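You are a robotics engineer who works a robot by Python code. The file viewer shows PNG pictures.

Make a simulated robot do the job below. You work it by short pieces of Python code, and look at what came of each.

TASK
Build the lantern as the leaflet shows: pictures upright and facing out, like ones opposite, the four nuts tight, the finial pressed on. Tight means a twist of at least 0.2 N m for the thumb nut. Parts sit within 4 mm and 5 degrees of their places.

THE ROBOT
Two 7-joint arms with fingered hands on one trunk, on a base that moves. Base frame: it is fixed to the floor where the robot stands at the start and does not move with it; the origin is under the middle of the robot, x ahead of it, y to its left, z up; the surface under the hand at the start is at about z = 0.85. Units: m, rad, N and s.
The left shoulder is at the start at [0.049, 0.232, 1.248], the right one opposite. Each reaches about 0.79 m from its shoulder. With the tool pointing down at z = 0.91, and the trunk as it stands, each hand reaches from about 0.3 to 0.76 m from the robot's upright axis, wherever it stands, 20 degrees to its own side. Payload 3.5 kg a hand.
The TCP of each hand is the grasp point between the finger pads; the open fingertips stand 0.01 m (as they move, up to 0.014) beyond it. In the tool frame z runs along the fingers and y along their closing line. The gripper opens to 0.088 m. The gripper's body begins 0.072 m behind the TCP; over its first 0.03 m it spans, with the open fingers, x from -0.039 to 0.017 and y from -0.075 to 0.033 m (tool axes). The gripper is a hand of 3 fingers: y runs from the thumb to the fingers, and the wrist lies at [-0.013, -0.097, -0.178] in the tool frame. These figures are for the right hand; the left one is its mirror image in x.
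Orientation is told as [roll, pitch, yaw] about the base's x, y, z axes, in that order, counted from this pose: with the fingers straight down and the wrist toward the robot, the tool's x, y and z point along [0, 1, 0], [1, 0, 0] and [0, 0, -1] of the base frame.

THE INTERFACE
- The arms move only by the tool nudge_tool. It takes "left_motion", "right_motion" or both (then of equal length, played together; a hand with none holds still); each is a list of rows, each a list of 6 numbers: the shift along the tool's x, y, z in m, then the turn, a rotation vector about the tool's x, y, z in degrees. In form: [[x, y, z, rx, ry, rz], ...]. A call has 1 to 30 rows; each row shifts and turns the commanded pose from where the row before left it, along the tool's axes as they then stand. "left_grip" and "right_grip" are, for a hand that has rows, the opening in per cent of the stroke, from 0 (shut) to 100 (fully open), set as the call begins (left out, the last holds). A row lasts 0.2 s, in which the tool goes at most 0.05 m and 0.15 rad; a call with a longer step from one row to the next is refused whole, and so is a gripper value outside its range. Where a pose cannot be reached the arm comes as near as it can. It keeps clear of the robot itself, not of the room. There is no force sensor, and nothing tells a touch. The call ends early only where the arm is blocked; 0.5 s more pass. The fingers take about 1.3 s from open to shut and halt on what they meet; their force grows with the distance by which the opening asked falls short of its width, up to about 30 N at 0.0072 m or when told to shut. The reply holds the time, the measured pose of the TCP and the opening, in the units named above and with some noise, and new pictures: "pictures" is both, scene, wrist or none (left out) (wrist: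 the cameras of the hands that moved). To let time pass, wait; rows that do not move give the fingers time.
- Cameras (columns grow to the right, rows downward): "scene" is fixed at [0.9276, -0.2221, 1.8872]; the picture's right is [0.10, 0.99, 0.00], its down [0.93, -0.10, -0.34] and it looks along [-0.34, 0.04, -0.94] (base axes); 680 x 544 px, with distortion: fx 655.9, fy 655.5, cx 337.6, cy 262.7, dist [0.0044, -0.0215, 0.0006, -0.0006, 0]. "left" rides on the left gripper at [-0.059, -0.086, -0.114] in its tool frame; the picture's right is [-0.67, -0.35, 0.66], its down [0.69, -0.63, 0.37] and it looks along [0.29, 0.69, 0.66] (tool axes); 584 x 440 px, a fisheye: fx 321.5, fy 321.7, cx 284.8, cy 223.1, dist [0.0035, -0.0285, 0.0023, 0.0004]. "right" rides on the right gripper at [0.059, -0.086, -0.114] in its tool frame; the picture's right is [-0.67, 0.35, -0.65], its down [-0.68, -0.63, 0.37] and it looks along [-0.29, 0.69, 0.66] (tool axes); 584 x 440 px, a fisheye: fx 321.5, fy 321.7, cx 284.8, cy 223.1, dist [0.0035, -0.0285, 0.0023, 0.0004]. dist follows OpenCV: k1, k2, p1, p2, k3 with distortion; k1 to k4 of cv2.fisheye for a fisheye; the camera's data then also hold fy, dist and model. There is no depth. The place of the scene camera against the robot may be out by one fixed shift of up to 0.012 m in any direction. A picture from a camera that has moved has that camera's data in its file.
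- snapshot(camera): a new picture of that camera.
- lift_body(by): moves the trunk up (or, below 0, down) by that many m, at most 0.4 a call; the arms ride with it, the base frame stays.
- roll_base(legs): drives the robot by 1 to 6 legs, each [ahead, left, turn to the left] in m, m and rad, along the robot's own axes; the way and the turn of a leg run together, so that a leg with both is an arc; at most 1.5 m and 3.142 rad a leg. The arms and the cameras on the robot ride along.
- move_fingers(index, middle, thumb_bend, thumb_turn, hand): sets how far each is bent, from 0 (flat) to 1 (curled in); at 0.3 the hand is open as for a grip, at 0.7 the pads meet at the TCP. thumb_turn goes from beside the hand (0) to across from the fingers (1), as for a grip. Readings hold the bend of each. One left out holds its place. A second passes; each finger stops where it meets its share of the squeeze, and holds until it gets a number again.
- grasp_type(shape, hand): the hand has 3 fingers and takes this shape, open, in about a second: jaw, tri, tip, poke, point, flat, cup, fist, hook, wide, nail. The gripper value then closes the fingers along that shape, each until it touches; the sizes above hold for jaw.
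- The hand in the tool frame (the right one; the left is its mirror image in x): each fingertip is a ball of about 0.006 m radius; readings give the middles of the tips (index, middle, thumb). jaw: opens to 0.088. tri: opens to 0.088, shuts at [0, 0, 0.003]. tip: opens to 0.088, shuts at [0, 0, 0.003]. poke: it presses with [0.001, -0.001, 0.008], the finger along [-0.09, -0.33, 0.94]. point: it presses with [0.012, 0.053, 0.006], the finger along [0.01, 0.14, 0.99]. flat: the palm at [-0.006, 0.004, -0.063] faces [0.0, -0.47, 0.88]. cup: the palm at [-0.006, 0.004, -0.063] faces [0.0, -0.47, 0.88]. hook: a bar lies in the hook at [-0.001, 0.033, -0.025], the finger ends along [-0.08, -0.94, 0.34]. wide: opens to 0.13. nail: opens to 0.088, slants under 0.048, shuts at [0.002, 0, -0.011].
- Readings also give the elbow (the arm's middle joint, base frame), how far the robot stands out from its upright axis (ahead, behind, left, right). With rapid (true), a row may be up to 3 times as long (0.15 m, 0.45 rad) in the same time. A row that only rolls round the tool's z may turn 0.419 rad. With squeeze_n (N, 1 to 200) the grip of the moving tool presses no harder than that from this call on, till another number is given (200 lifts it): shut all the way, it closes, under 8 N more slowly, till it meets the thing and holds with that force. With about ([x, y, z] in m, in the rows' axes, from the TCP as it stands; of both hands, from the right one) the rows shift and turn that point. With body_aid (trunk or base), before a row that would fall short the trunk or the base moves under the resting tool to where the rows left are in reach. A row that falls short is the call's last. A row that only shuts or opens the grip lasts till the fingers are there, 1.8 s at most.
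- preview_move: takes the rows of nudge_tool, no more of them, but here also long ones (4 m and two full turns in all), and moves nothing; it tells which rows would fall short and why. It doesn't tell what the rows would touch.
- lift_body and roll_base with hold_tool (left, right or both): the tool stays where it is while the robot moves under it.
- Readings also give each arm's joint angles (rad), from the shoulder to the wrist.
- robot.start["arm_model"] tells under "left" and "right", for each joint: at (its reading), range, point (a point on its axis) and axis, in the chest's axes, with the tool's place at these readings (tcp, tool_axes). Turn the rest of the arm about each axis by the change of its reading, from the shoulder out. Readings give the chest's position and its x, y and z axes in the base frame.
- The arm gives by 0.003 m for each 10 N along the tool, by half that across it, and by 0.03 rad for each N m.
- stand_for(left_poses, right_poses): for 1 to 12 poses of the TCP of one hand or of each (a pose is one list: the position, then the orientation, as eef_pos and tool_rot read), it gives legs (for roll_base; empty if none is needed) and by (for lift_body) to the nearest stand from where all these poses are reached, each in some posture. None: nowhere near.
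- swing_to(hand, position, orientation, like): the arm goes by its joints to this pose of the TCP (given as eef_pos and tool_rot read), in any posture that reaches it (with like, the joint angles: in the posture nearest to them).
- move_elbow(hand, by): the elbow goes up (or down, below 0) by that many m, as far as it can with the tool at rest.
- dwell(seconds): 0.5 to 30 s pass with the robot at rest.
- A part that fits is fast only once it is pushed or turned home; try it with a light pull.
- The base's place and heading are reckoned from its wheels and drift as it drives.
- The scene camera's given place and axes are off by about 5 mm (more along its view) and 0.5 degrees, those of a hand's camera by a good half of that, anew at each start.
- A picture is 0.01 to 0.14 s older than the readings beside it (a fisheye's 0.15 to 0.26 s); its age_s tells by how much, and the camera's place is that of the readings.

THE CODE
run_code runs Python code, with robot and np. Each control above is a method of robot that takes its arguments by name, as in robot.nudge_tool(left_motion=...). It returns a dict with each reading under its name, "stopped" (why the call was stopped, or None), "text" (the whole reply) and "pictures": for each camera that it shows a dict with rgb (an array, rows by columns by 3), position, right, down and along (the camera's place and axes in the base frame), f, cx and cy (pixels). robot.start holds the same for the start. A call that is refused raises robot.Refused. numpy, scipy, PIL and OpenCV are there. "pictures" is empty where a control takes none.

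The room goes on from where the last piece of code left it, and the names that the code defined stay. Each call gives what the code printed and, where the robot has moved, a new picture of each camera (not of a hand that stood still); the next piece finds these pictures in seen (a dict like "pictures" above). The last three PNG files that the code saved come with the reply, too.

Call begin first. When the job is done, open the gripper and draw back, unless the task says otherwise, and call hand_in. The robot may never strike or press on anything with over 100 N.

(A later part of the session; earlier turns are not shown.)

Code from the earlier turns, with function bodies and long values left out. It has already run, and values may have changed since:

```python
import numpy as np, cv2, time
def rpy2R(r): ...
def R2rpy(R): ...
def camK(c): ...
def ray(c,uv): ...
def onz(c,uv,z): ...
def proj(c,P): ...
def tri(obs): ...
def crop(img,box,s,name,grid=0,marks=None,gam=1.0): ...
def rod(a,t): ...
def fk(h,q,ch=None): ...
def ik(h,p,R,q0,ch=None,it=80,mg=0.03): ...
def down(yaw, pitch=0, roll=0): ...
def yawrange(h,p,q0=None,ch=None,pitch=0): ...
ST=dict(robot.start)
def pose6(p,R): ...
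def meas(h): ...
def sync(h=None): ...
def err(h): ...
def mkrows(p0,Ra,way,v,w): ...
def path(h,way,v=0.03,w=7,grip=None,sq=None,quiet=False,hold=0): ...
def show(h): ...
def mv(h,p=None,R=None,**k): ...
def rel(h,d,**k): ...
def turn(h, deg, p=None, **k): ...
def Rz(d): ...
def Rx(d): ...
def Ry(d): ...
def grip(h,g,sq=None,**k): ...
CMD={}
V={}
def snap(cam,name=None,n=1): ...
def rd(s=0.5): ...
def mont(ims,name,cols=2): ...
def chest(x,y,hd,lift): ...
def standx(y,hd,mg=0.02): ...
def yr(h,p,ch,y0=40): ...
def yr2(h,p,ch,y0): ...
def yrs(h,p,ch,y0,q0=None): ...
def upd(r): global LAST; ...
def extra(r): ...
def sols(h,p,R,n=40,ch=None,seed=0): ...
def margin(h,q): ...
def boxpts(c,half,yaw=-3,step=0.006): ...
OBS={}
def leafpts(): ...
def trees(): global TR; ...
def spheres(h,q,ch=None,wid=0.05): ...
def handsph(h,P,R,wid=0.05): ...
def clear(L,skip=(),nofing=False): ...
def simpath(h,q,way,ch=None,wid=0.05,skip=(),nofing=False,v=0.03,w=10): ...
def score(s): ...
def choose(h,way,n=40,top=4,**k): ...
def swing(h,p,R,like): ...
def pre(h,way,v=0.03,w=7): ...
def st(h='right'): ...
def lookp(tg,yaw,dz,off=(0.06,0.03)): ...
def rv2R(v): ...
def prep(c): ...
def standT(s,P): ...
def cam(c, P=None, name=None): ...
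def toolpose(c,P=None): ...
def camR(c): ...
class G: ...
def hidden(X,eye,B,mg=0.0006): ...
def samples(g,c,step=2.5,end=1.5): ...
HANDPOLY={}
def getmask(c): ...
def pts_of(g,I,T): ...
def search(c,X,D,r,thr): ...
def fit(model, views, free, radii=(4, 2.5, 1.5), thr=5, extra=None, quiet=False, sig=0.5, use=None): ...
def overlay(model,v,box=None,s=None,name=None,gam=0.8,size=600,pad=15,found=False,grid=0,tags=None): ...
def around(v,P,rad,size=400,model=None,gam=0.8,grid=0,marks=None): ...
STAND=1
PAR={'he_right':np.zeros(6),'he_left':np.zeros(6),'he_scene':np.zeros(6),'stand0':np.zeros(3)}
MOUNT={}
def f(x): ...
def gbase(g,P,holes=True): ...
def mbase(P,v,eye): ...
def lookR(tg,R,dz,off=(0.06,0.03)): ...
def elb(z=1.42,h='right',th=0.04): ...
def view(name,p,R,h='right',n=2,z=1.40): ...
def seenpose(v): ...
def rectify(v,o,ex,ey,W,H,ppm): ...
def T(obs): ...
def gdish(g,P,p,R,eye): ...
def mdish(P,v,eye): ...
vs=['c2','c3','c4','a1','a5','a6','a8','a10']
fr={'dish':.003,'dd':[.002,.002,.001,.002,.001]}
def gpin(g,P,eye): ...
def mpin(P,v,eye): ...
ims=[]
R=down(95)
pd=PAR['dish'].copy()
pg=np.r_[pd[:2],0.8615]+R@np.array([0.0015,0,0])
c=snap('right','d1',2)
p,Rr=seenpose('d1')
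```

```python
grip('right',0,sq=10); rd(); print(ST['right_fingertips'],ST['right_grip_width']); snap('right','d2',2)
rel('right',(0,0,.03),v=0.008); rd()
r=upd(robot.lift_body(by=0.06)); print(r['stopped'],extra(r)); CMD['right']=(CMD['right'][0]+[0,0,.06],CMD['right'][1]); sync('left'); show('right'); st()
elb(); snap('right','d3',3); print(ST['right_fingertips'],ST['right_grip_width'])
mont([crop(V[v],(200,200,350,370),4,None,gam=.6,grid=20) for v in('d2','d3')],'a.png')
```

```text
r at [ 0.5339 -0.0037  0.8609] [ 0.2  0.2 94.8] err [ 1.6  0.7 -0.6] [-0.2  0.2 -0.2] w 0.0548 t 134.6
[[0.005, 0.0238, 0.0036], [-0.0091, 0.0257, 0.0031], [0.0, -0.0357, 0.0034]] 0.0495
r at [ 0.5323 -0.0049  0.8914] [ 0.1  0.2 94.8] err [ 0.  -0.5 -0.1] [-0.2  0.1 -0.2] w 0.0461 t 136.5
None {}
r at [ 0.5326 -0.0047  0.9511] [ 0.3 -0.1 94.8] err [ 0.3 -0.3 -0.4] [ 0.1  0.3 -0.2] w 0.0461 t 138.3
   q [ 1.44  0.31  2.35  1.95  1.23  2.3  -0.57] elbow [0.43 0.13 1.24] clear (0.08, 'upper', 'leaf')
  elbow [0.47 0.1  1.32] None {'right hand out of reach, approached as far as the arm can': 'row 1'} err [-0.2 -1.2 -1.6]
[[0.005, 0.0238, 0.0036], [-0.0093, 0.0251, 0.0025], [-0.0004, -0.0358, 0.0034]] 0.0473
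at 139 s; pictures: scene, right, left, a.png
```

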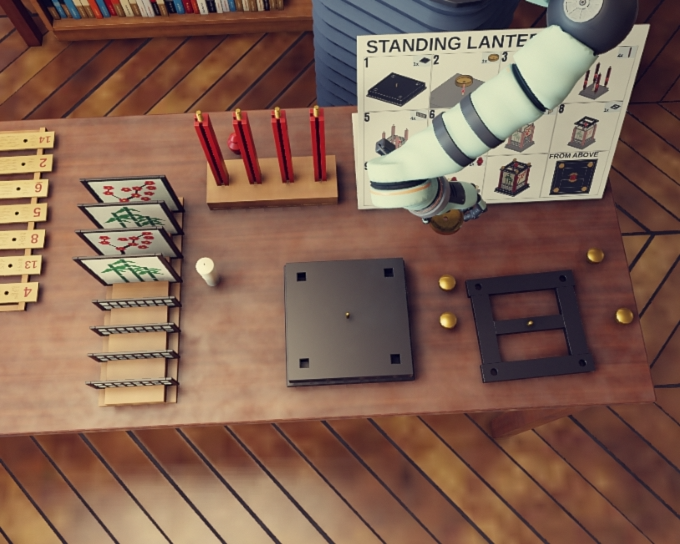

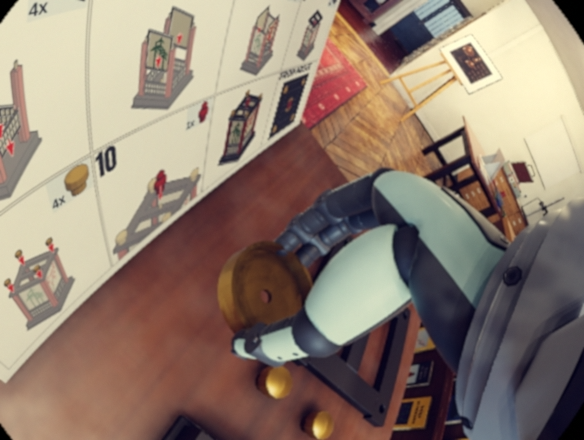

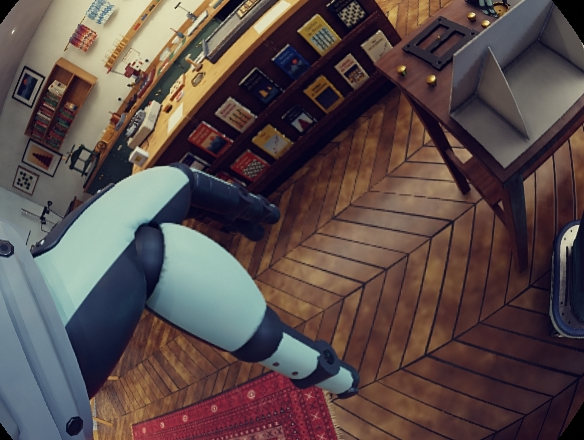

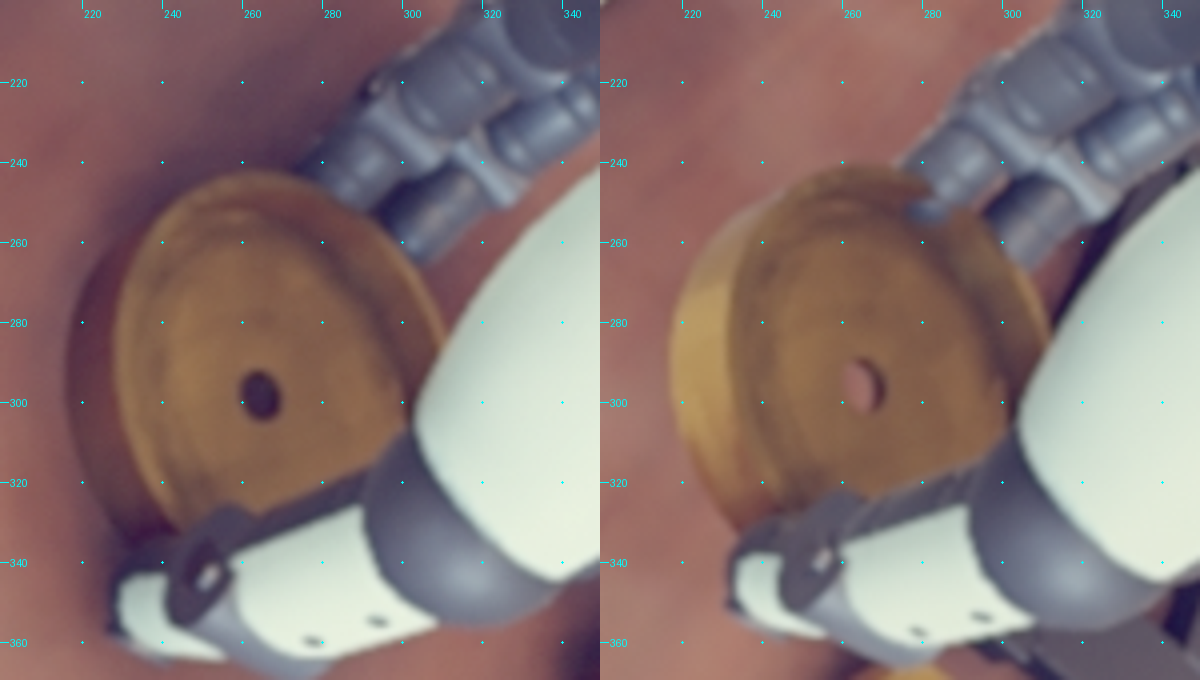

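```python
lib = r'''
def toolT(P,v):
    hv=V[v].get('hv',v); c=cam(hv,P); d=P['he_'+c['cam']]; R=c['Rc']@rv2R(d[3:6]).T; p=c['position']-R@d[:3]; M=MOUNT[c['cam']]; Rt=R@M[1].T
    return p-Rt@M[0],Rt
FLIP=np.diag([1.,-1,-1])
def heldT(P,v,key='held'):
    p,R=toolT(P,v); h=P[key]; return p+R@h[:3],R@rv2R(h[3:6])@HR0
def handpoly(tips):
    # outline of the right hand in its camera, for fingertips as given
    c=dict(V['b0']); c=cam(c); d=PAR['he_right']; M=MOUNT['right']; R=M[1]@rv2R(d[3:]); p=M[0]+M[1]@d[:3]
    c.update(position=p,Rc=R); i,m,t=proj(c,np.array(tips))
    return [[(t[0]-14,t[1]),(t[0]-9,t[1]-12),(t[0]+12,t[1]-20),(292,min(312,t[1]-18)),(302,min(295,t[1]-30)),(310,268),(m[0]+8,m[1]+14),(m[0]-9,m[1]+11),(i[0]-11,i[1]+6),(i[0]-9,i[1]-10),(325,190),(380,167),(420,172),(470,205),(507,238),(530,215),(584,195),(584,440),(455,440),(456,370),(412,303),(335,352),(312,358),(t[0]+45,t[1]+22),(t[0]+20,t[1]+19),(t[0]-6,t[1]+14)]]
def shot(name,n=2,scene=True,h='right'):
    rd(); c=snap(h,name,n); c['hand']=None; c['polys']=handpoly(c['tips']) if h=='right' else HANDPOLY['left_open']; prep(c)
    if scene:
        s=snap('scene',name+'s',n); s['hv']=name; prep(s); s['polys']=armpolys(s)
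    return c
def armpolys(s):
    c=cam(s); out=[]
    for h in('right','left'):
        q=np.array(ST[h+'_joint angles']); Q,t=standT(STAND,PAR); L=spheres(h,q,wid=ST[h+'_grip_width']); dp=meas(h)[0]-fk(h,q)[0]
        for p,r,nm in L:
            p=Q@(p+dp)+t; z=(p-c['position'])@c['along']
            if z<.1: continue
            uv=proj(c,p); rr=(r*1.1+.002)*c['f']/z
            if np.abs(uv).max()<1500: out.append([uv+rr*np.array([np.cos(a),np.sin(a)]) for a in np.linspace(0,2*np.pi,12,endpoint=False)])
    return out
VS=[.0012]*3+[.0025]*3
def safe(way,h='right',mg=0.01,**k):
    s=simpath(h,np.array(ST[h+'_joint angles']),way,wid=ST[h+'_grip_width'],**k)
    assert s and s['cl'][0]>mg, s
    return s
def go(p=None,R=None,h='right',mg=0.01,skip=(),nofing=False,**k):
    p=CMD[h][0] if p is None else np.array(p,float); R=CMD[h][1] if R is None else R
    safe([(p,R)],h,mg,skip=skip,nofing=nofing); r=mv(h,p,R,**k); st(h); return r
'''
open('lib7.py','w').write(lib); exec(lib); HR0=FLIP
def mdishh(P,v,eye):
    g=gbase(G(),P); p,R=heldT(P,v); g.at(p,R); 
    for a in range(0,180,30): g.at(p,R@Rz(a)); g.occ((0,0,.001),(.0265,.007,.001))
    gdish(g,P,p,R,eye); g.E=[e for e in g.E if e[4]!='dishi']; return g
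PAR['held']=np.array([-.002,-.005,.010,0,0,0])
PIN=PAR['base'][:3]+[0,0,.018]
go((.60,-.1,.96),down(70)); elb()
R=down(60); go(PIN+[0,0,.012]-R@PAR['held'][:3],R); shot('d4',3)
fit(mbase,['d4'],{'v_d4':VS},use=lambda v,t:True)
fit(mdishh,['d4'],{'held':[.003]*3+[.1,.1,0]},radii=(3,2,1.2),thr=2.5,use=lambda v,t:t[0]=='d')
p,R=heldT(PAR,'d4'); print(p-PIN,R[:,2])
mont([overlay(mdishh,'d4',size=600),around('d4',p,.04,600,mdishh)],'a.png')
```

```text
r at [ 0.5998 -0.1003  0.9592] [ 0.1  0.3 69.7] err [-0.2 -0.3 -0.8] [-0.2  0.2 -0.3] w 0.0454 t 140.9
   q [ 1.31  0.58  2.33  1.77  1.4   2.21 -0.2 ] elbow [0.48 0.05 1.24] clear (0.073, 'cam', 'post4')
  elbow [0.51 0.01 1.33] None {'right hand out of reach, approached as far as the arm can': 'row 1'} err [-0.4 -0.8 -1. ]
r at [ 0.6641 -0.1696  0.9257] [ 0.1  0.2 60. ] err [0.7 0.6 0.1] [-0.1  0.2 -0. ] w 0.0449 t 143.9
   q [1.08 0.75 2.35 1.39 1.62 2.08 0.16] elbow [ 0.5  -0.02  1.2 ] clear (0.067, 'upper', 'leaf')
v_d4 [-0.6  0.8 -0.6  0.8 -1.  -2.2] 
{'d4': (143, 0.24)}
held [-1.8 -5.7  9.9 13.1 24.6  0. ] +- [ 0.5  0.7  1.1  9.1 12.3  0. ]
{'d4': (30, 0.11)}
[-0.0002  0.0002  0.0124] [0.0287 0.0044 0.9996]
at 144 s; pictures: scene, right, a.png
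```

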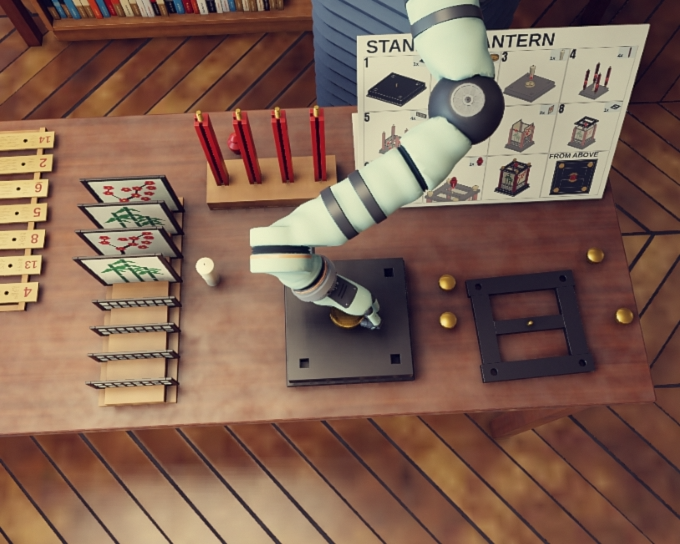

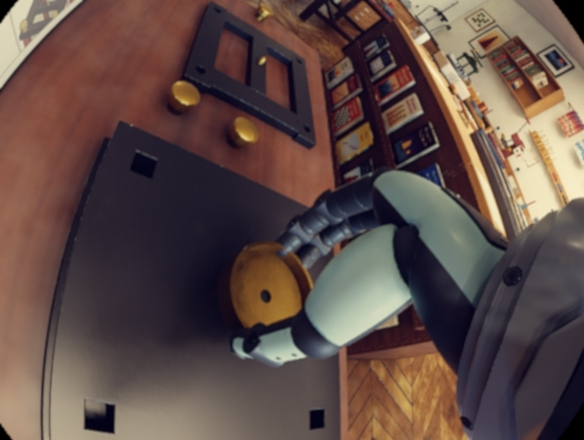

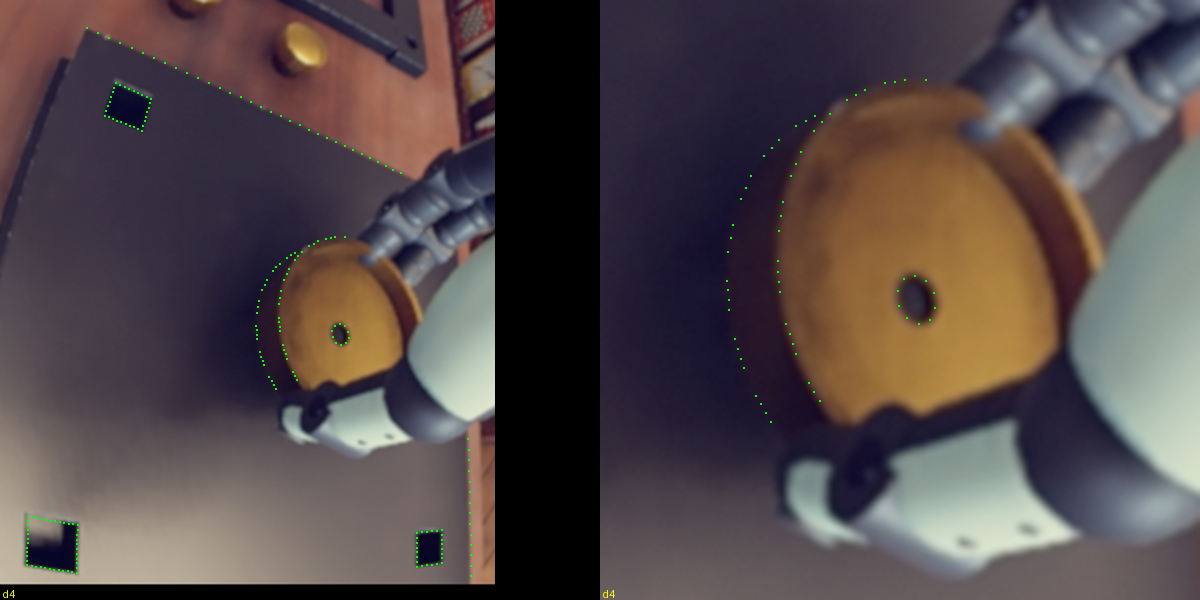

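```python
def mdi(v):
    shot(v,2,scene=False); fit(mbase,[v],{'v_'+v:VS},quiet=True)
    fit(mdishh,[v],{'held':[.001]*3+[.05,.05,0]},radii=(2,1.2),thr=2.5,use=lambda v,t:t[0]=='d',quiet=True)
    p,R=heldT(PAR,v); print(v,((p-PIN)*1000).round(1),R[:,2],(PAR['held']*1000).round(1)); return p-PIN
rel('right',(0,0,-.010),v=0.004); e=mdi('d5')
rel('right',(-e[0],-e[1],-e[2]-.003),v=0.002); e=mdi('d6')
mont([around(v,PIN,.04,600,mdishh) for v in('d5','d6')],'a.png')
```

```text
r at [ 0.664  -0.1717  0.9162] [ 0.1  0.2 60. ] err [ 0.6 -1.5  0.6] [-0.1  0.2 -0. ] w 0.047 t 145.4
d5 [-0.1 -0.7  2.1] [ 0.02   -0.0002  0.9998] [-1.9 -5.6  9.8  5.7 19.1  0. ]
r at [ 0.6642 -0.1693  0.9096] [ 0.1  0.2 60. ] err [ 0.7  0.1 -0.8] [-0.1  0.2 -0. ] w 0.0477 t 146.9
d6 [-0.7 -0.  -3.6] [0.0126 0.0022 0.9999] [-1.8 -5.7  9.8  3.2  9.   0. ]
at 147 s; pictures: scene, right, a.png
```

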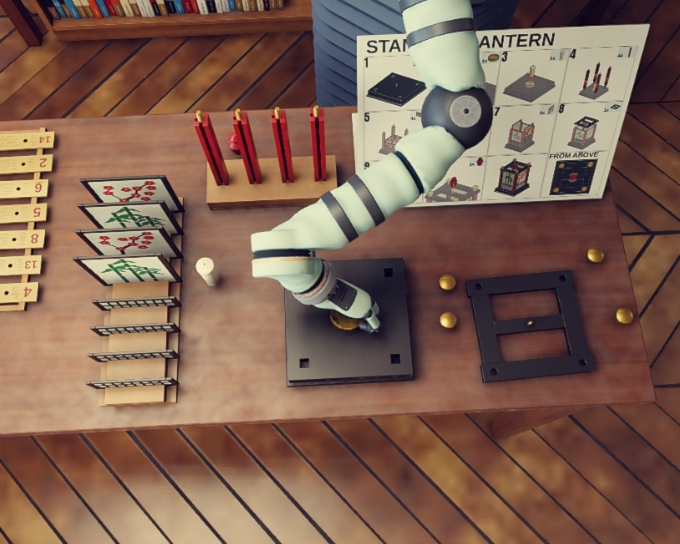

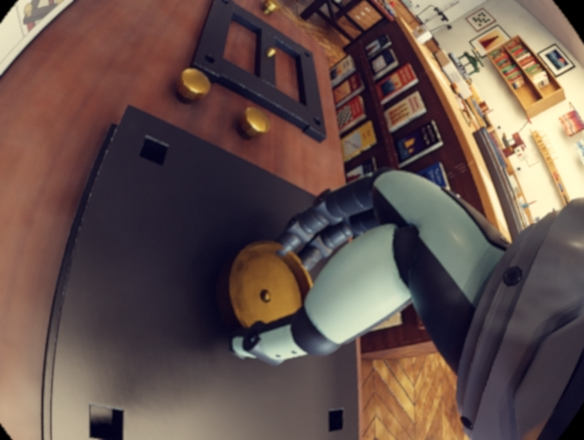

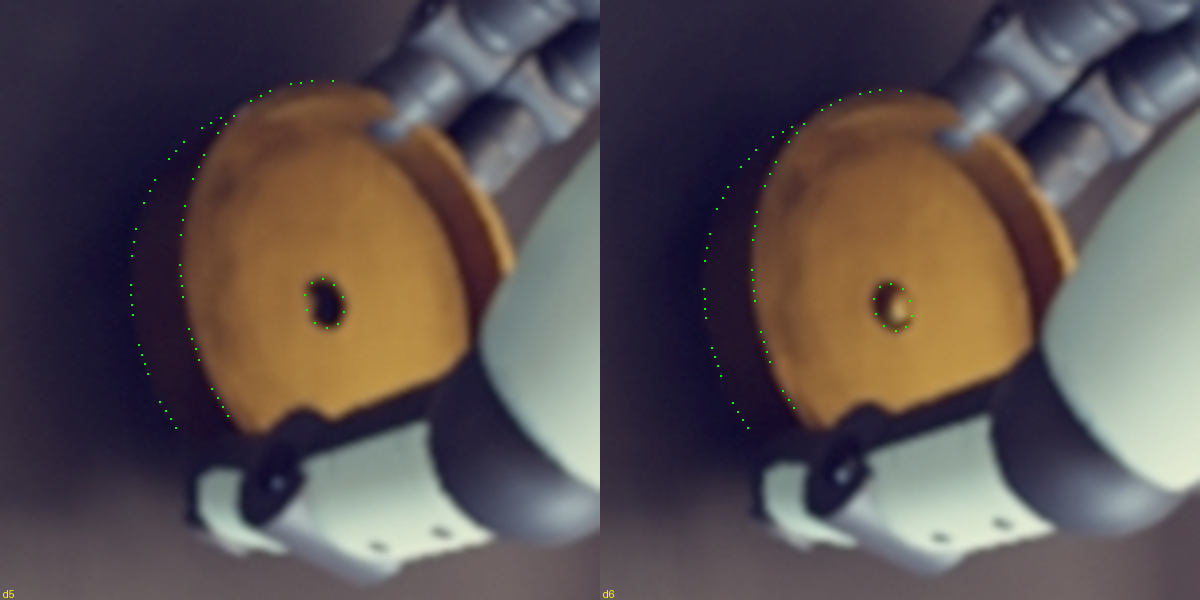

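```python
rel('right',(0.0004,0,-.0142),v=0.002); e=mdi('d7')
grip('right',80); rel('right',(0,0,.05),v=0.01); grip('right',100,quiet=True); elb()
view('e1',(.63,-.24,.96),down(40),n=2)
view('e2',(.60,-.30,1.0),down(-50),n=2)
mont([V['e1'],V['e2']],'a.png')
```

```text
r at [ 0.6644 -0.1706  0.896 ] [ 0.1  0.1 60. ] err [ 0.5 -1.2 -0.2] [-0.   0.2 -0. ] w 0.0471 t 149.3
d7 [ -0.4   0.  -16.9] [0.0274 0.0033 0.9996] [-1.8 -5.5  9.6 11.7 21.3  0. ]
r at [ 0.663  -0.171   0.8958] [ 0.1  0.2 60. ] err [-0.9 -1.6 -0.4] [-0.1  0.2 -0. ] w 0.0702 t 151.3
r at [ 0.6632 -0.1714  0.9468] [ 0.   0.2 60. ] err [-0.7 -2.   0.6] [-0.2  0.1 -0. ] w 0.0696 t 152.6
  elbow [ 0.52 -0.04  1.28] None {'right hand out of reach, approached as far as the arm can': 'row 1'} err [-0.5 -2.2  0.3]
  elbow [ 0.52 -0.04  1.28] None {'right hand out of reach, approached as far as the arm can': 'row 1'} err [-0.6 -2.3  0.3]
r at [ 0.626  -0.2412  0.9619] [-0.1  0.2 39.8] err [-4.  -1.2  1.9] [-0.2  0.1 -0.2] w 0.0861 t 160.9
   q [1.15 0.89 2.39 1.62 1.6  2.05 0.21] elbow [ 0.51 -0.05  1.23] clear (0.079, 'cam', 'post3')
  elbow [ 0.52 -0.08  1.3 ] None {'right hand out of reach, approached as far as the arm can': 'row 1'} err [-2.1 -0.3  1.7]
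r at [ 0.599  -0.3006  1.001 ] [ -0.2  -0.1 -50.2] err [-1.  -0.6  1. ] [-0.2  0.1 -0.2] w 0.0861 t 165.4
   q [1.6  0.88 2.38 1.97 2.2  0.74 1.68] elbow [0.51 0.   1.33] clear (0.086, 'fore', 'post3')
at 166 s; pictures: scene, right, a.png
```

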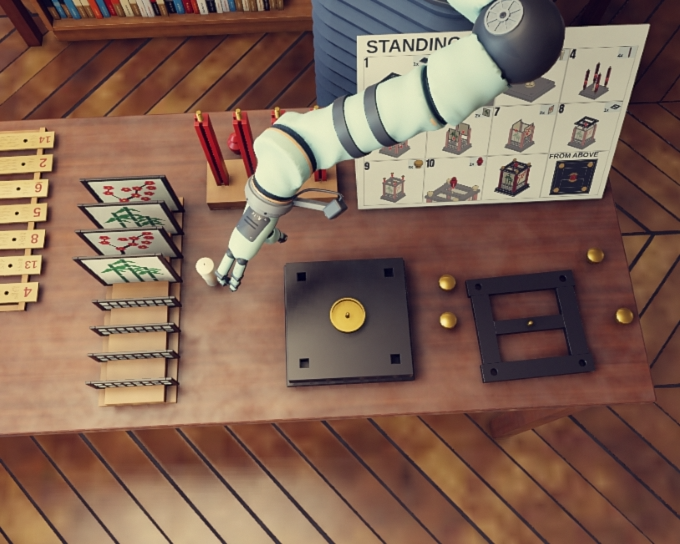

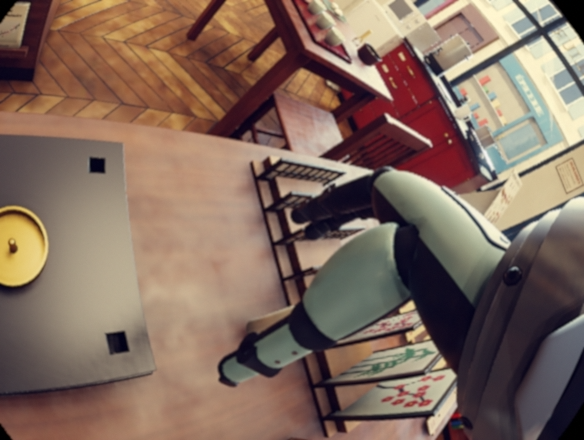

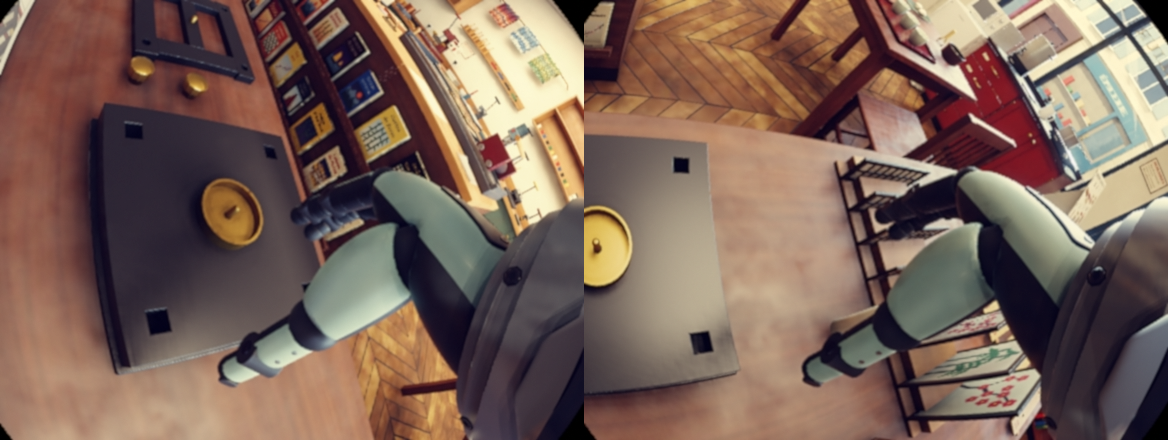

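```python
view('e3',(.585,-.39,1.02),down(-70),n=2)
go((.58,-.33,1.06),down(20)); go((.56,-.33,1.06),down(100))
view('e4',(.56,-.33,1.0),down(190),n=2)
view('e5',(.52,-.22,1.1),down(200),n=2)
view('e6',(.46,-.25,1.14),down(170),n=2)
mont([V['e%d'%i] for i in range(3,7)],'a.png')
```

```text
elbow [ 0.5  -0.05  1.4 ] None {} err [-0.3  0.4 -0.2]
r at [ 0.5842 -0.3917  1.0206] [ -0.3  -0.1 -70. ] err [-0.8 -1.7  0.6] [-0.2  0.2  0. ] w 0.0861 t 168.4
   q [1.96 1.34 2.33 1.77 2.48 0.16 1.5 ] elbow [ 0.49 -0.12  1.42] clear (0.02, 'fing', 'pan1')
r at [ 0.579  -0.3303  1.06  ] [-0.2  0.1 19.9] err [-1.  -0.3  0. ] [-0.2 -0.  -0.1] w 0.0861 t 171.9
   q [2.18 1.47 1.98 1.74 1.34 1.32 0.42] elbow [ 0.47 -0.17  1.44] clear (0.082, 'cam', 'post2')
r at [ 0.5591 -0.3306  1.0601] [ 0.2  0.  99.8] err [-0.9 -0.6  0.1] [-0.   0.2 -0.2] w 0.0861 t 174.7
   q [ 2.34  1.74  2.11  1.16  0.11  1.78 -0.23] elbow [ 0.45 -0.23  1.4 ] clear (0.082, 'thumb', 'pan1')
r at [ 0.5611 -0.3315  1.0024] [  -0.1   -0.1 -170.4] err [ 1.1 -1.5  2.4] [ 0.1  0.1 -0.4] w 0.0861 t 177.5
   q [ 2.61  1.93  2.56  1.17 -1.32  1.69 -0.72] elbow [ 0.44 -0.26  1.37] clear (0.077, 'fing', 'candle')
r at [ 0.5187 -0.2211  1.0998] [   0.3   -0.2 -160.3] err [-1.3 -1.1 -0.2] [-0.4  0.1 -0.3] w 0.0861 t 179.8
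   q [ 2.7   1.34  2.35  1.78 -0.88  1.4  -0.64] elbow [ 0.43 -0.15  1.5 ] clear (0.054, 'fing', 'post4')
r at [ 0.4601 -0.2495  1.1398] [  0.1   0.1 169.9] err [ 0.1  0.5 -0.2] [-0.1 -0.1 -0.1] w 0.0861 t 181.7
   q [ 2.66  1.18  1.99  1.87 -0.39  1.44 -0.82] elbow [ 0.42 -0.12  1.53] clear (0.037, 'fing', 'post3')
at 182 s; pictures: scene, right, a.png
```

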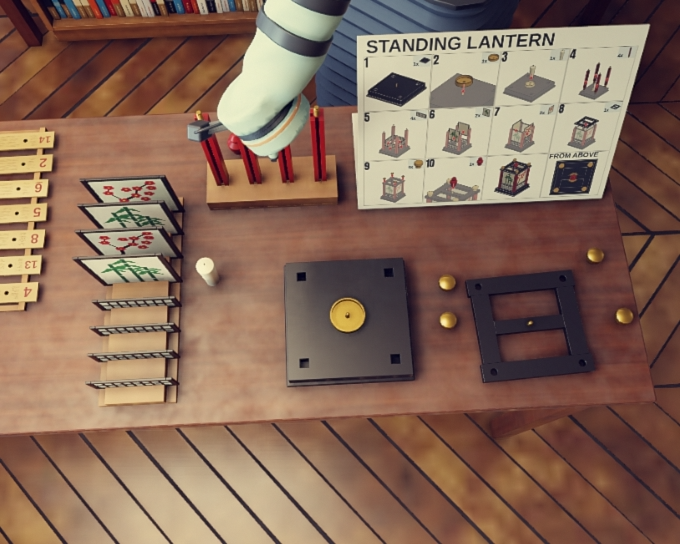

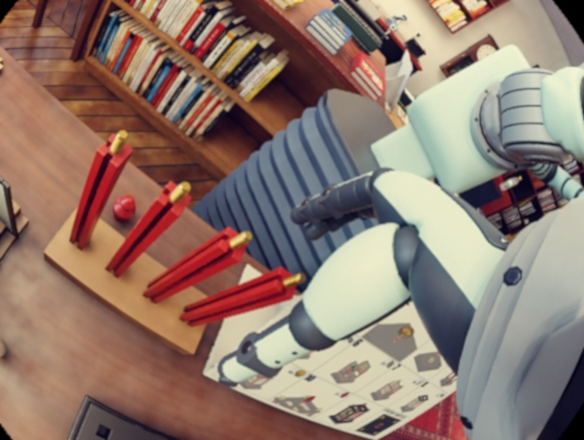

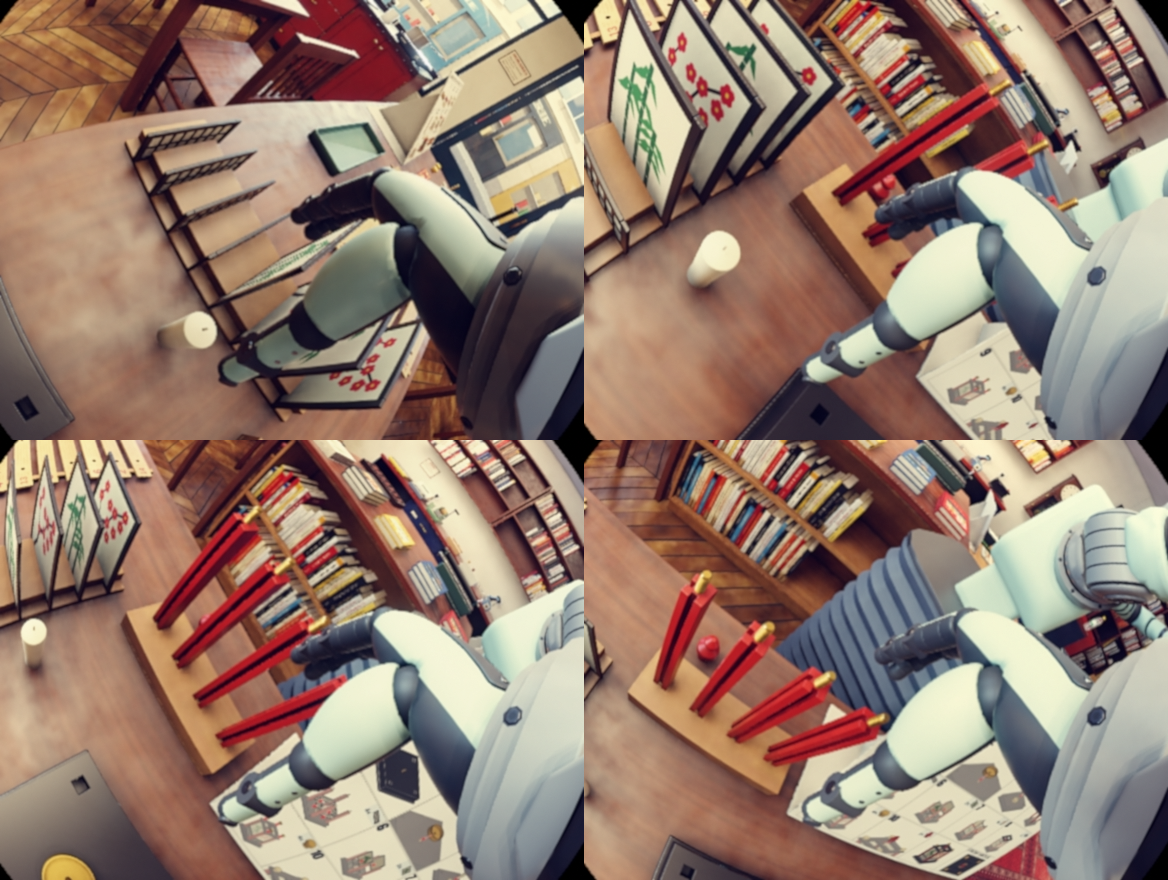

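```python
def gcandle(g,P,p,R,eye):
    r0,r1,h=P['cd']; g.at(p,R); g.cyl((0,0),r0,0,h,eye,'cside',r1=r1); g.circ((0,0,h),r1,'ctop',side=1,mode='sil',N=16); g.circ((0,0,0),r0,'cbot',n=(0,0,-1),side=1,mode='sil',N=12); return g
def mcandle(P,v,eye): return gcandle(gbase(G(),P),P,P['candle'],np.eye(3),eye)
print(T([('e3',(200,331)),('e4',(136,250)),('e5',(34,190)),('s0',(204,264.5))]))
Pt=T([('e3',(200,331)),('e4',(136,250)),('e5',(34,190)),('s0',(204,264.5))])[0]
PAR['candle']=np.r_[Pt[:2],.851]; PAR['cd']=np.array([.009,.013,Pt[2]-.851])
vs=['e3','e4','e5','a7','a8','s0']; fr={'candle':[.003,.003,0],'cd':.002}; fr.update({'v_'+k:VS for k in vs[:-1]})
fit(mcandle,vs,fr,radii=(3,2,1.5))
for i,(a,b,c_) in enumerate([((121,135),(256,70),(198.5,112)),((185,187),(286,121),(238,111)),((247,236),(324,179),(277,109)),((302,278),None,(316.5,107.5))]):
    print(T([('e6',a),('s0',c_)]+([('e5',b)] if b else [])))
mont([around(v,PAR['candle']+[0,0,.04],.055,330,mcandle) for v in vs[:4]]+[crop(V['e6'],(40,115,200,275),4.1,None,grid=20),crop(V['e6'],(160,200,320,360),4.1,None,grid=20)][:0],'a.png',4)
crop(V['e6'],(40,115,320,360),4,'b.png',grid=20,gam=.7)
```

```text
(array([ 0.5673, -0.3913,  0.9153]), array([0.0003, 0.0011, 0.0001, 0.0012]))
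candle [ 568.8 -392.1  851. ] +- [0.3 0.3 0. ]
cd [ 9.5 14.3 66. ] +- [0.2 0.1 0.5]
v_e3 [ 0.5 -0.5  0.9 -0.7 -1.5  0.1] 
v_e4 [ 0.6 -1.8  0.5  0.2  0.1  0.8] 
v_e5 [ 0.3 -0.5  1.5 -1.2 -0.3  0.1] 
v_a7 [ 0.6 -0.9  0.9  1.2 -2.4 -0.1] 
v_a8 [-0.4 -0.1 -0.3  1.3 -1.6 -0.7] 
{'e3': (64, 0.33), 'e4': (67, 0.2), 'e5': (106, 0.51), 'a7': (257, 0.33), 'a8': (270, 0.28), 's0': (194, 0.15)}
(array([ 0.4021, -0.3637,  1.0872]), array([0.0014, 0.001 , 0.0008]))
(array([ 0.4066, -0.308 ,  1.0888]), array([0.0025, 0.0011, 0.0025]))
(array([ 0.4104, -0.253 ,  1.0921]), array([0.0015, 0.0012, 0.0015]))
(array([ 0.4141, -0.1982,  1.0953]), array([0.0004, 0.0004]))
at 182 s; pictures: a.png, b.png
```

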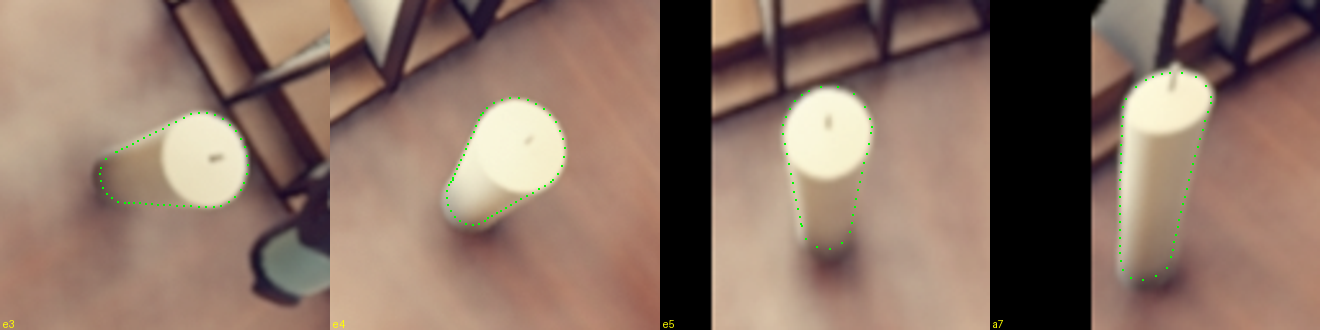

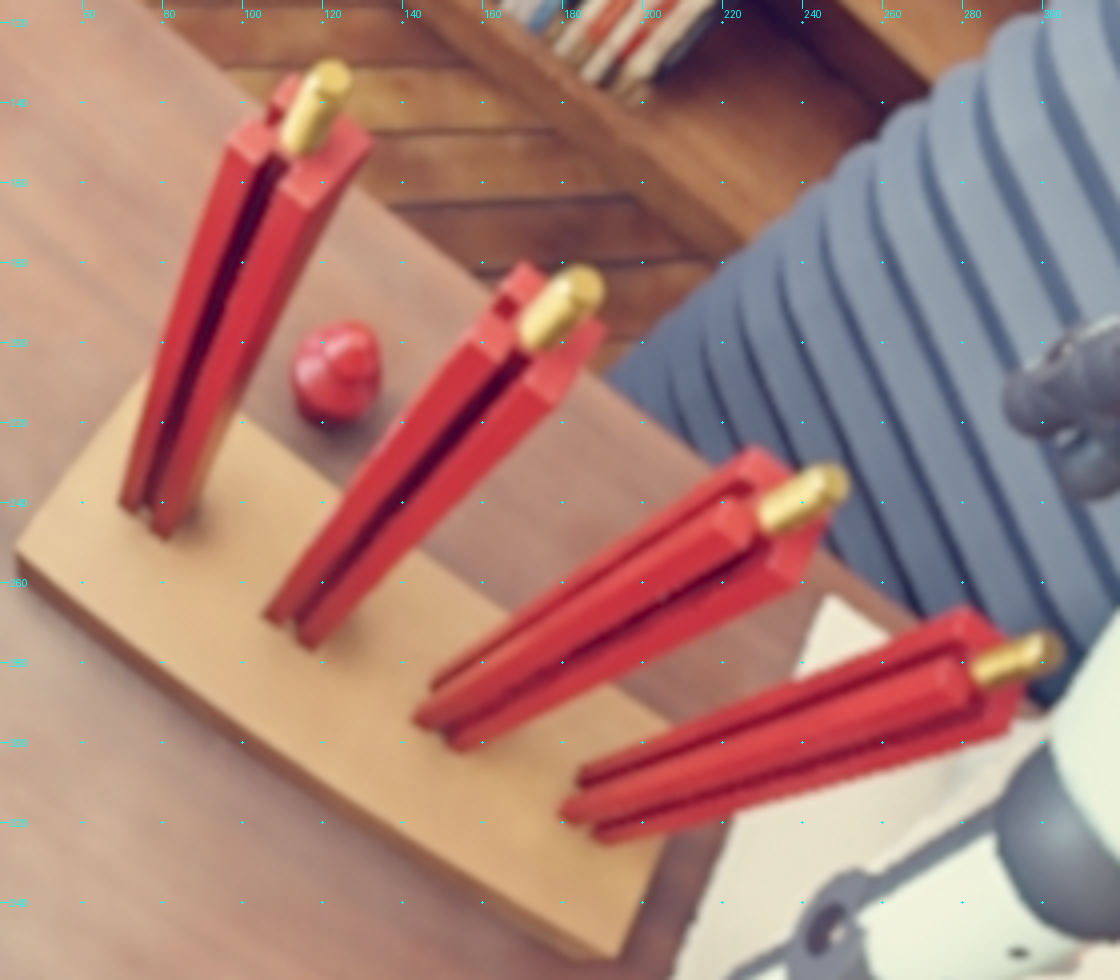

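```python
for i,p in enumerate([(0.4025,-0.3637),(0.4062,-0.308),(0.4098,-0.253),(0.4135,-0.198)]): OBS['post%d'%(i+1)]=boxpts(np.r_[p,.98],(.011,.011,.113))
OBS['candle']=boxpts(np.r_[PAR['candle'][:2],.885],(.012,.012,.034)); trees()
R=down(175); pc=PAR['candle'].copy(); pg=np.r_[pc[:2],.907]+R@np.array([.0015,0,0])
go((.55,-.33,1.14),R); go(pg+[0,0,.1],R,grip=55)
print(simpath('right',np.array(ST['right_joint angles']),[(pg,R),(pg+[0,0,.07],R),(PIN+[0,0,.075],down(60))],skip=('candle',)))
go(pg+[0,0,.03],R,skip=('candle',)); shot('f1',2,scene=False)
fit(mcandle,['f1'],{'v_f1':VS},radii=(4,2,1.5)); p,Rr=seenpose('f1'); print(p-CMD['right'][0],Rr.T@(pc-p))
around('f1',pc+[0,0,.04],.06,500,mcandle).save('a.png')
```

```text
r at [ 0.5521 -0.3314  1.1411] [  0.1  -0.6 174.6] err [ 2.1 -1.4  1.1] [-0.1  0.6 -0.4] w 0.0861 t 183.7
   q [ 2.48  1.46  2.13  1.26 -0.65  1.83 -1.06] elbow [ 0.45 -0.17  1.46] clear (0.105, 'fing', 'post2')
r at [ 0.5689 -0.3935  1.0107] [ -0.1  -0.2 174.4] err [0.3 0.1 3.7] [ 0.1  0.2 -0.6] w 0.045 t 185.2
   q [ 2.8   2.14  2.48  0.67 -1.54  2.09 -0.97] elbow [ 0.43 -0.28  1.31] clear (0.034, 'fing', 'pan2')
None
Traceback (most recent call last):
  File "code38", line 7, in <module>
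    go(pg+[0,0,.03],R,skip=('candle',)); shot('f1',2,scene=False)
    ~~^^^^^^^^^^^^^^^^^^^^^^^^^^^^^^^^^
AssertionError: None
at 185 s; pictures: scene, right, left
```

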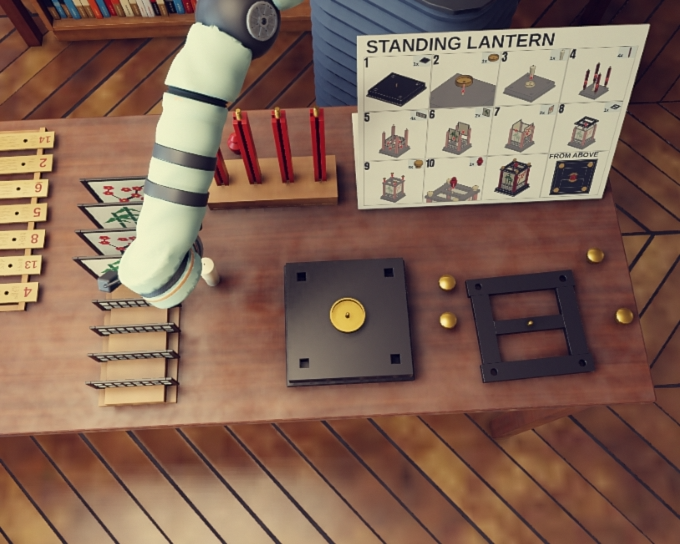

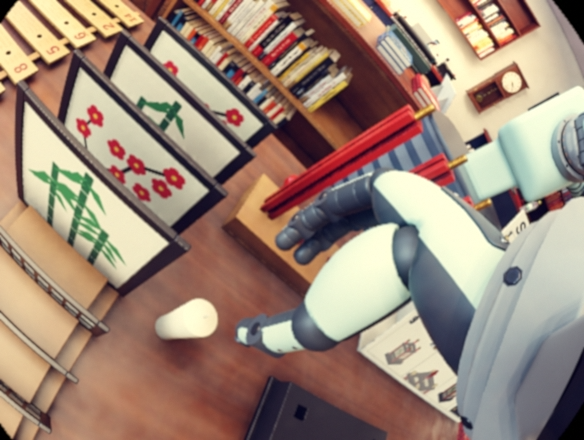

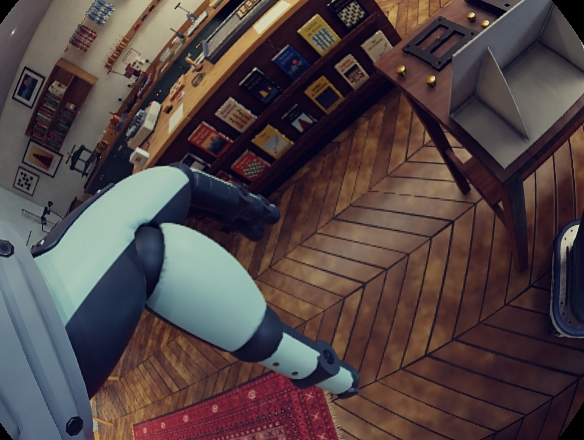

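```python
print(ST['chest position'],ST['trunk travel left (down, up)'] if 'trunk travel left (down, up)' in ST else '')
def chl(dz): return (np.array(ST['chest position'])+[0,0,dz],np.array(ST['chest axes']).T)
for dz in(0,-.06,-.1):
    for y in(-60,-40,175,200,220,240):
        R=down(y); print(dz,y,end=' '); qs=choose('right',[(pg+[0,0,.1],R),(pg,R)],25,1,ch=chl(dz),skip=('candle',))
        if not qs: print()
```

```text
[-0.0004, 0.0343, 1.2803] [-0.358, 0.096]
0 -60 0.27 [ 2.71  1.6   1.93  1.81 -2.77  0.36 -0.11] [ 0.44 -0.22  1.45] {'mm': 0.1, 'm6': 0.56, 'n6': 0.36, 'cl': (0.007, 'palm', 'pan1'), 'ez': 1.36, 'qend': array([ 2.64,  1.94,  2.15,  1.6 , -2.72,  0.56, -0.41])}
0 -40 0.33 [-0.52  2.27 -1.25  1.9  -0.4  -0.44 -2.34] [ 0.43 -0.21  1.44] {'mm': 0.14, 'm6': 0.53, 'n6': 0.44, 'cl': (0.004, 'palm', 'pan1'), 'ez': 1.36, 'qend': array([-0.69,  1.93, -0.91,  1.72,  0.05, -0.53, -2.87])}
0 175 1.38 [ 0.6   1.81 -2.02  0.88 -1.    1.87 -0.96] [ 0.45 -0.26  1.33] {'mm': 0.5, 'm6': 1.87, 'n6': 1.81, 'cl': (0.026, 'palm', 'pan1'), 'ez': 1.23, 'qend': array([ 0.36,  1.47, -2.03,  0.54, -0.73,  1.85, -1.03])}
0 200 1.22 [ 0.58  1.92 -1.82  1.14 -1.29  1.65 -0.98] [ 0.44 -0.26  1.36] {'mm': 0.64, 'm6': 1.65, 'n6': 1.49, 'cl': (0.016, 'fing', 'pan2'), 'ez': 1.28, 'qend': array([ 0.45,  1.63, -1.88,  0.91, -1.05,  1.49, -0.98])}
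0 220 1.1 [ 0.79  2.01 -1.94  1.35 -1.52  1.48 -1.  ] [ 0.43 -0.27  1.38] {'mm': 0.51, 'm6': 1.48, 'n6': 1.22, 'cl': (0.01, 'fing', 'pan1'), 'ez': 1.31, 'qend': array([ 0.65,  1.71, -2.06,  1.15, -1.21,  1.22, -0.96])}
0 240 0.54 [ 0.88  0.7   1.99  1.54 -1.11 -1.57  1.36] [ 0.49 -0.04  1.15] {'mm': 0.45, 'm6': 1.57, 'n6': 1.43, 'cl': (-0.004, 'fing', 'pan1'), 'ez': 1.11, 'qend': array([ 0.74,  0.62,  2.12,  1.36, -1.07, -1.43,  1.5 ])}
-0.06 -60 0.28 [ 0.91  2.5  -1.97  1.93 -2.23  0.82 -1.4 ] [ 0.31 -0.31  1.39] {'mm': 0.07, 'm6': 0.82, 'n6': 0.7, 'cl': (0.007, 'palm', 'pan1'), 'ez': 1.34, 'qend': array([ 1.08,  2.22, -2.35,  1.82, -2.54,  0.7 , -0.93])}
-0.06 -40 0.48 [ 2.36  1.39  1.92  1.89 -0.79 -0.58 -1.77] [ 0.46 -0.16  1.4 ] {'mm': 0.2, 'm6': 0.59, 'n6': 0.58, 'cl': (0.004, 'palm', 'pan1'), 'ez': 1.34, 'qend': array([ 2.05,  1.64,  2.37,  1.76, -0.39, -0.58, -2.22])}
-0.06 175 0.98 [ 0.94  1.96 -2.16  0.94 -1.27  2.03 -0.98] [ 0.44 -0.27  1.31] {'mm': 0.27, 'm6': 2.03, 'n6': 1.8, 'cl': (0.026, 'palm', 'pan1'), 'ez': 1.23, 'qend': array([ 0.67,  1.66, -2.3 ,  0.78, -0.75,  1.8 , -1.01])}
-0.06 200 1.22 [ 0.85  2.07 -1.91  1.19 -1.52  1.85 -1.05] [ 0.42 -0.28  1.33] {'mm': 0.46, 'm6': 1.85, 'n6': 1.54, 'cl': (0.016, 'fing', 'pan2'), 'ez': 1.27, 'qend': array([ 0.75,  1.8 , -2.11,  1.07, -1.14,  1.54, -0.98])}
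-0.06 220 1.04 [ 0.72  2.15 -1.76  1.4  -1.63  1.66 -1.1 ] [ 0.4  -0.28  1.35] {'mm': 0.42, 'm6': 1.66, 'n6': 1.36, 'cl': (0.01, 'fing', 'pan1'), 'ez': 1.29, 'qend': array([ 0.69,  1.9 , -1.95,  1.29, -1.4 ,  1.36, -0.96])}
-0.06 240 0.32 [ 1.27  0.89  2.06  1.58  0.83  1.25 -2.61] [ 0.52 -0.03  1.2 ] {'mm': 0.31, 'm6': 1.25, 'n6': 1.16, 'cl': (-0.004, 'fing', 'pan1'), 'ez': 1.14, 'qend': array([ 1.06,  0.81,  2.26,  1.47,  0.99,  1.16, -2.46])}
-0.1 -60 0.54 [ 2.64  1.29  1.82  1.9  -0.52 -0.11 -2.04] [ 0.43 -0.15  1.41] {'mm': 0.3, 'm6': 0.33, 'n6': 0.11, 'cl': (0.007, 'palm', 'pan1'), 'ez': 1.32, 'qend': array([ 2.1 ,  1.45,  2.27,  1.83, -0.25, -0.33, -2.06])}
-0.1 -40 0.6 [2.08 1.23 1.91 1.91 1.79 0.84 1.37] [ 0.48 -0.1   1.34] {'mm': 0.26, 'm6': 0.84, 'n6': 0.75, 'cl': (0.004, 'palm', 'pan1'), 'ez': 1.3, 'qend': array([1.85, 1.41, 2.3 , 1.84, 2.16, 0.75, 1.05])}
-0.1 175 0.08 [ 1.15  2.06 -2.15  0.94 -1.56  2.23 -1.03] [ 0.42 -0.28  1.28] {'mm': 0.06, 'm6': 2.23, 'n6': 1.84, 'cl': (0.017, 'upper', 'leaf'), 'ez': 1.23, 'qend': array([ 0.95,  1.76, -2.5 ,  0.86, -0.86,  1.84, -1.01])}
-0.1 200 1.18 [ 0.69  2.14 -1.7   1.21 -1.58  1.96 -1.12] [ 0.41 -0.28  1.31] {'mm': 0.43, 'm6': 1.96, 'n6': 1.65, 'cl': (0.016, 'fing', 'pan2'), 'ez': 1.26, 'qend': array([ 0.67,  1.92, -1.91,  1.14, -1.29,  1.65, -0.98])}
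-0.1 220 0.88 [ 0.6   2.22 -1.6   1.41 -1.64  1.75 -1.18] [ 0.39 -0.28  1.33] {'mm': 0.34, 'm6': 1.75, 'n6': 1.47, 'cl': (0.01, 'fing', 'pan1'), 'ez': 1.28, 'qend': array([ 0.62,  2.01, -1.79,  1.35, -1.48,  1.47, -1.  ])}
-0.1 240 0.4 [ 2.72  1.44  2.03  1.54 -1.05  1.04 -1.28] [ 0.43 -0.19  1.38] {'mm': 0.24, 'm6': 1.04, 'n6': 0.99, 'cl': (-0.004, 'fing', 'pan1'), 'ez': 1.31, 'qend': array([ 2.53,  1.71,  2.33,  1.45, -1.31,  1.01, -1.03])}
at 185 s; pictures: none, as the robot has not moved
```

```python
print(ST['robot x, y, heading'],ST['chest axes'],ST['right_joint angles'])
for dz in(0,-.06,-.1):
    for y in(175,190,200):
        R=down(y); q,e=ik('right',CMD['right'][0],CMD['right'][1],ST['right_joint angles'],chl(dz))
        q2=np.array([2.3,1.5,2.3,1.0,-.7,1.9,-1.]); q2,e2=ik('right',pg+[0,0,.1],R,q2,chl(dz))
        print(dz,y,simpath('right',q,[(pg+[0,0,.1],R),(pg,R)],ch=chl(dz),skip=('candle',)),'|',q2.round(2),simpath('right',q2,[(pg,R)],ch=chl(dz),skip=('candle',)))
pre('right',[(pg+[0,0,.1],down(190)),(pg,down(190))])
```

```text
[0.0101, 0.0508, 0.879] [[0.6367, 0.7706, -0.0292], [-0.7709, 0.637, 0.0017], [0.02, 0.0214, 0.9996]] [2.805, 2.136, 2.485, 0.667, -1.545, 2.089, -0.97]
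0 175 None | [ 2.8   2.15  2.52  0.67 -1.58  2.08 -0.96] None
0 190 None | [ 2.67  2.05  2.54  0.88 -1.48  1.86 -0.98] None
0 200 None | [ 2.59  1.97  2.54  1.01 -1.41  1.7  -0.99] None
-0.06 175 None | [ 2.46  1.91  2.54  0.83 -1.2   2.02 -1.01] None
-0.06 190 {'mm': 0.03, 'm6': 1.92, 'n6': 1.79, 'cl': (0.021, 'fing', 'pan2'), 'ez': 1.23, 'qend': array([ 2.85,  2.2 ,  2.51,  0.75, -1.69,  1.92, -0.98])} | [ 2.23  1.75  2.54  1.01 -0.95  1.74 -1.12] {'mm': 0.03, 'm6': 1.92, 'n6': 1.8, 'cl': (0.021, 'fing', 'pan2'), 'ez': 1.23, 'qend': array([ 2.85,  2.2 ,  2.52,  0.75, -1.69,  1.92, -0.98])}
-0.06 200 {'mm': 0.03, 'm6': 1.9, 'n6': 1.63, 'cl': (0.016, 'fing', 'pan2'), 'ez': 1.25, 'qend': array([ 2.76,  2.14,  2.54,  0.9 , -1.64,  1.77, -0.98])} | [ 2.23  1.66  2.46  1.12 -0.86  1.56 -1.18] {'mm': 0.03, 'm6': 1.77, 'n6': 1.61, 'cl': (0.016, 'fing', 'pan2'), 'ez': 1.25, 'qend': array([ 2.76,  2.14,  2.54,  0.9 , -1.64,  1.77, -0.98])}
-0.1 175 {'mm': 0.03, 'm6': 2.09, 'n6': 2.01, 'cl': (0.026, 'palm', 'pan1'), 'ez': 1.2, 'qend': array([ 2.8 ,  2.15,  2.53,  0.67, -1.58,  2.09, -0.96])} | [ 2.21  1.72  2.44  0.88 -0.86  2.   -1.17] {'mm': 0.03, 'm6': 2.09, 'n6': 2.0, 'cl': (0.026, 'palm', 'pan1'), 'ez': 1.2, 'qend': array([ 2.8 ,  2.15,  2.53,  0.67, -1.58,  2.09, -0.96])}
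-0.1 190 {'mm': 0.03, 'm6': 1.92, 'n6': 1.78, 'cl': (0.021, 'fing', 'pan2'), 'ez': 1.23, 'qend': array([ 2.68,  2.05,  2.53,  0.88, -1.48,  1.86, -0.98])} | [ 2.3   1.63  2.32  1.04 -0.81  1.77 -1.24] {'mm': 0.03, 'm6': 1.86, 'n6': 1.74, 'cl': (0.021, 'fing', 'pan2'), 'ez': 1.23, 'qend': array([ 2.68,  2.05,  2.53,  0.88, -1.48,  1.86, -0.98])}
-0.1 200 {'mm': 0.03, 'm6': 1.91, 'n6': 1.62, 'cl': (0.016, 'fing', 'pan2'), 'ez': 1.25, 'qend': array([ 2.59,  1.97,  2.54,  1.01, -1.42,  1.7 , -0.99])} | [ 2.36  1.58  2.26  1.14 -0.8   1.61 -1.28] {'mm': 0.03, 'm6': 1.7, 'n6': 1.56, 'cl': (0.016, 'fing', 'pan2'), 'ez': 1.25, 'qend': array([ 2.59,  1.97,  2.53,  1.01, -1.41,  1.7 , -0.99])}
right hand would fall short: row 7 (row 7: joint 1, 3 at its end (1 is at the shoulder); short by 0.026 m and 0.0 rad; another posture of the arm reaches the last pose; with body_aid the robot looks for a place from which the rows are in reach)
at 185 s; pictures: scene
```

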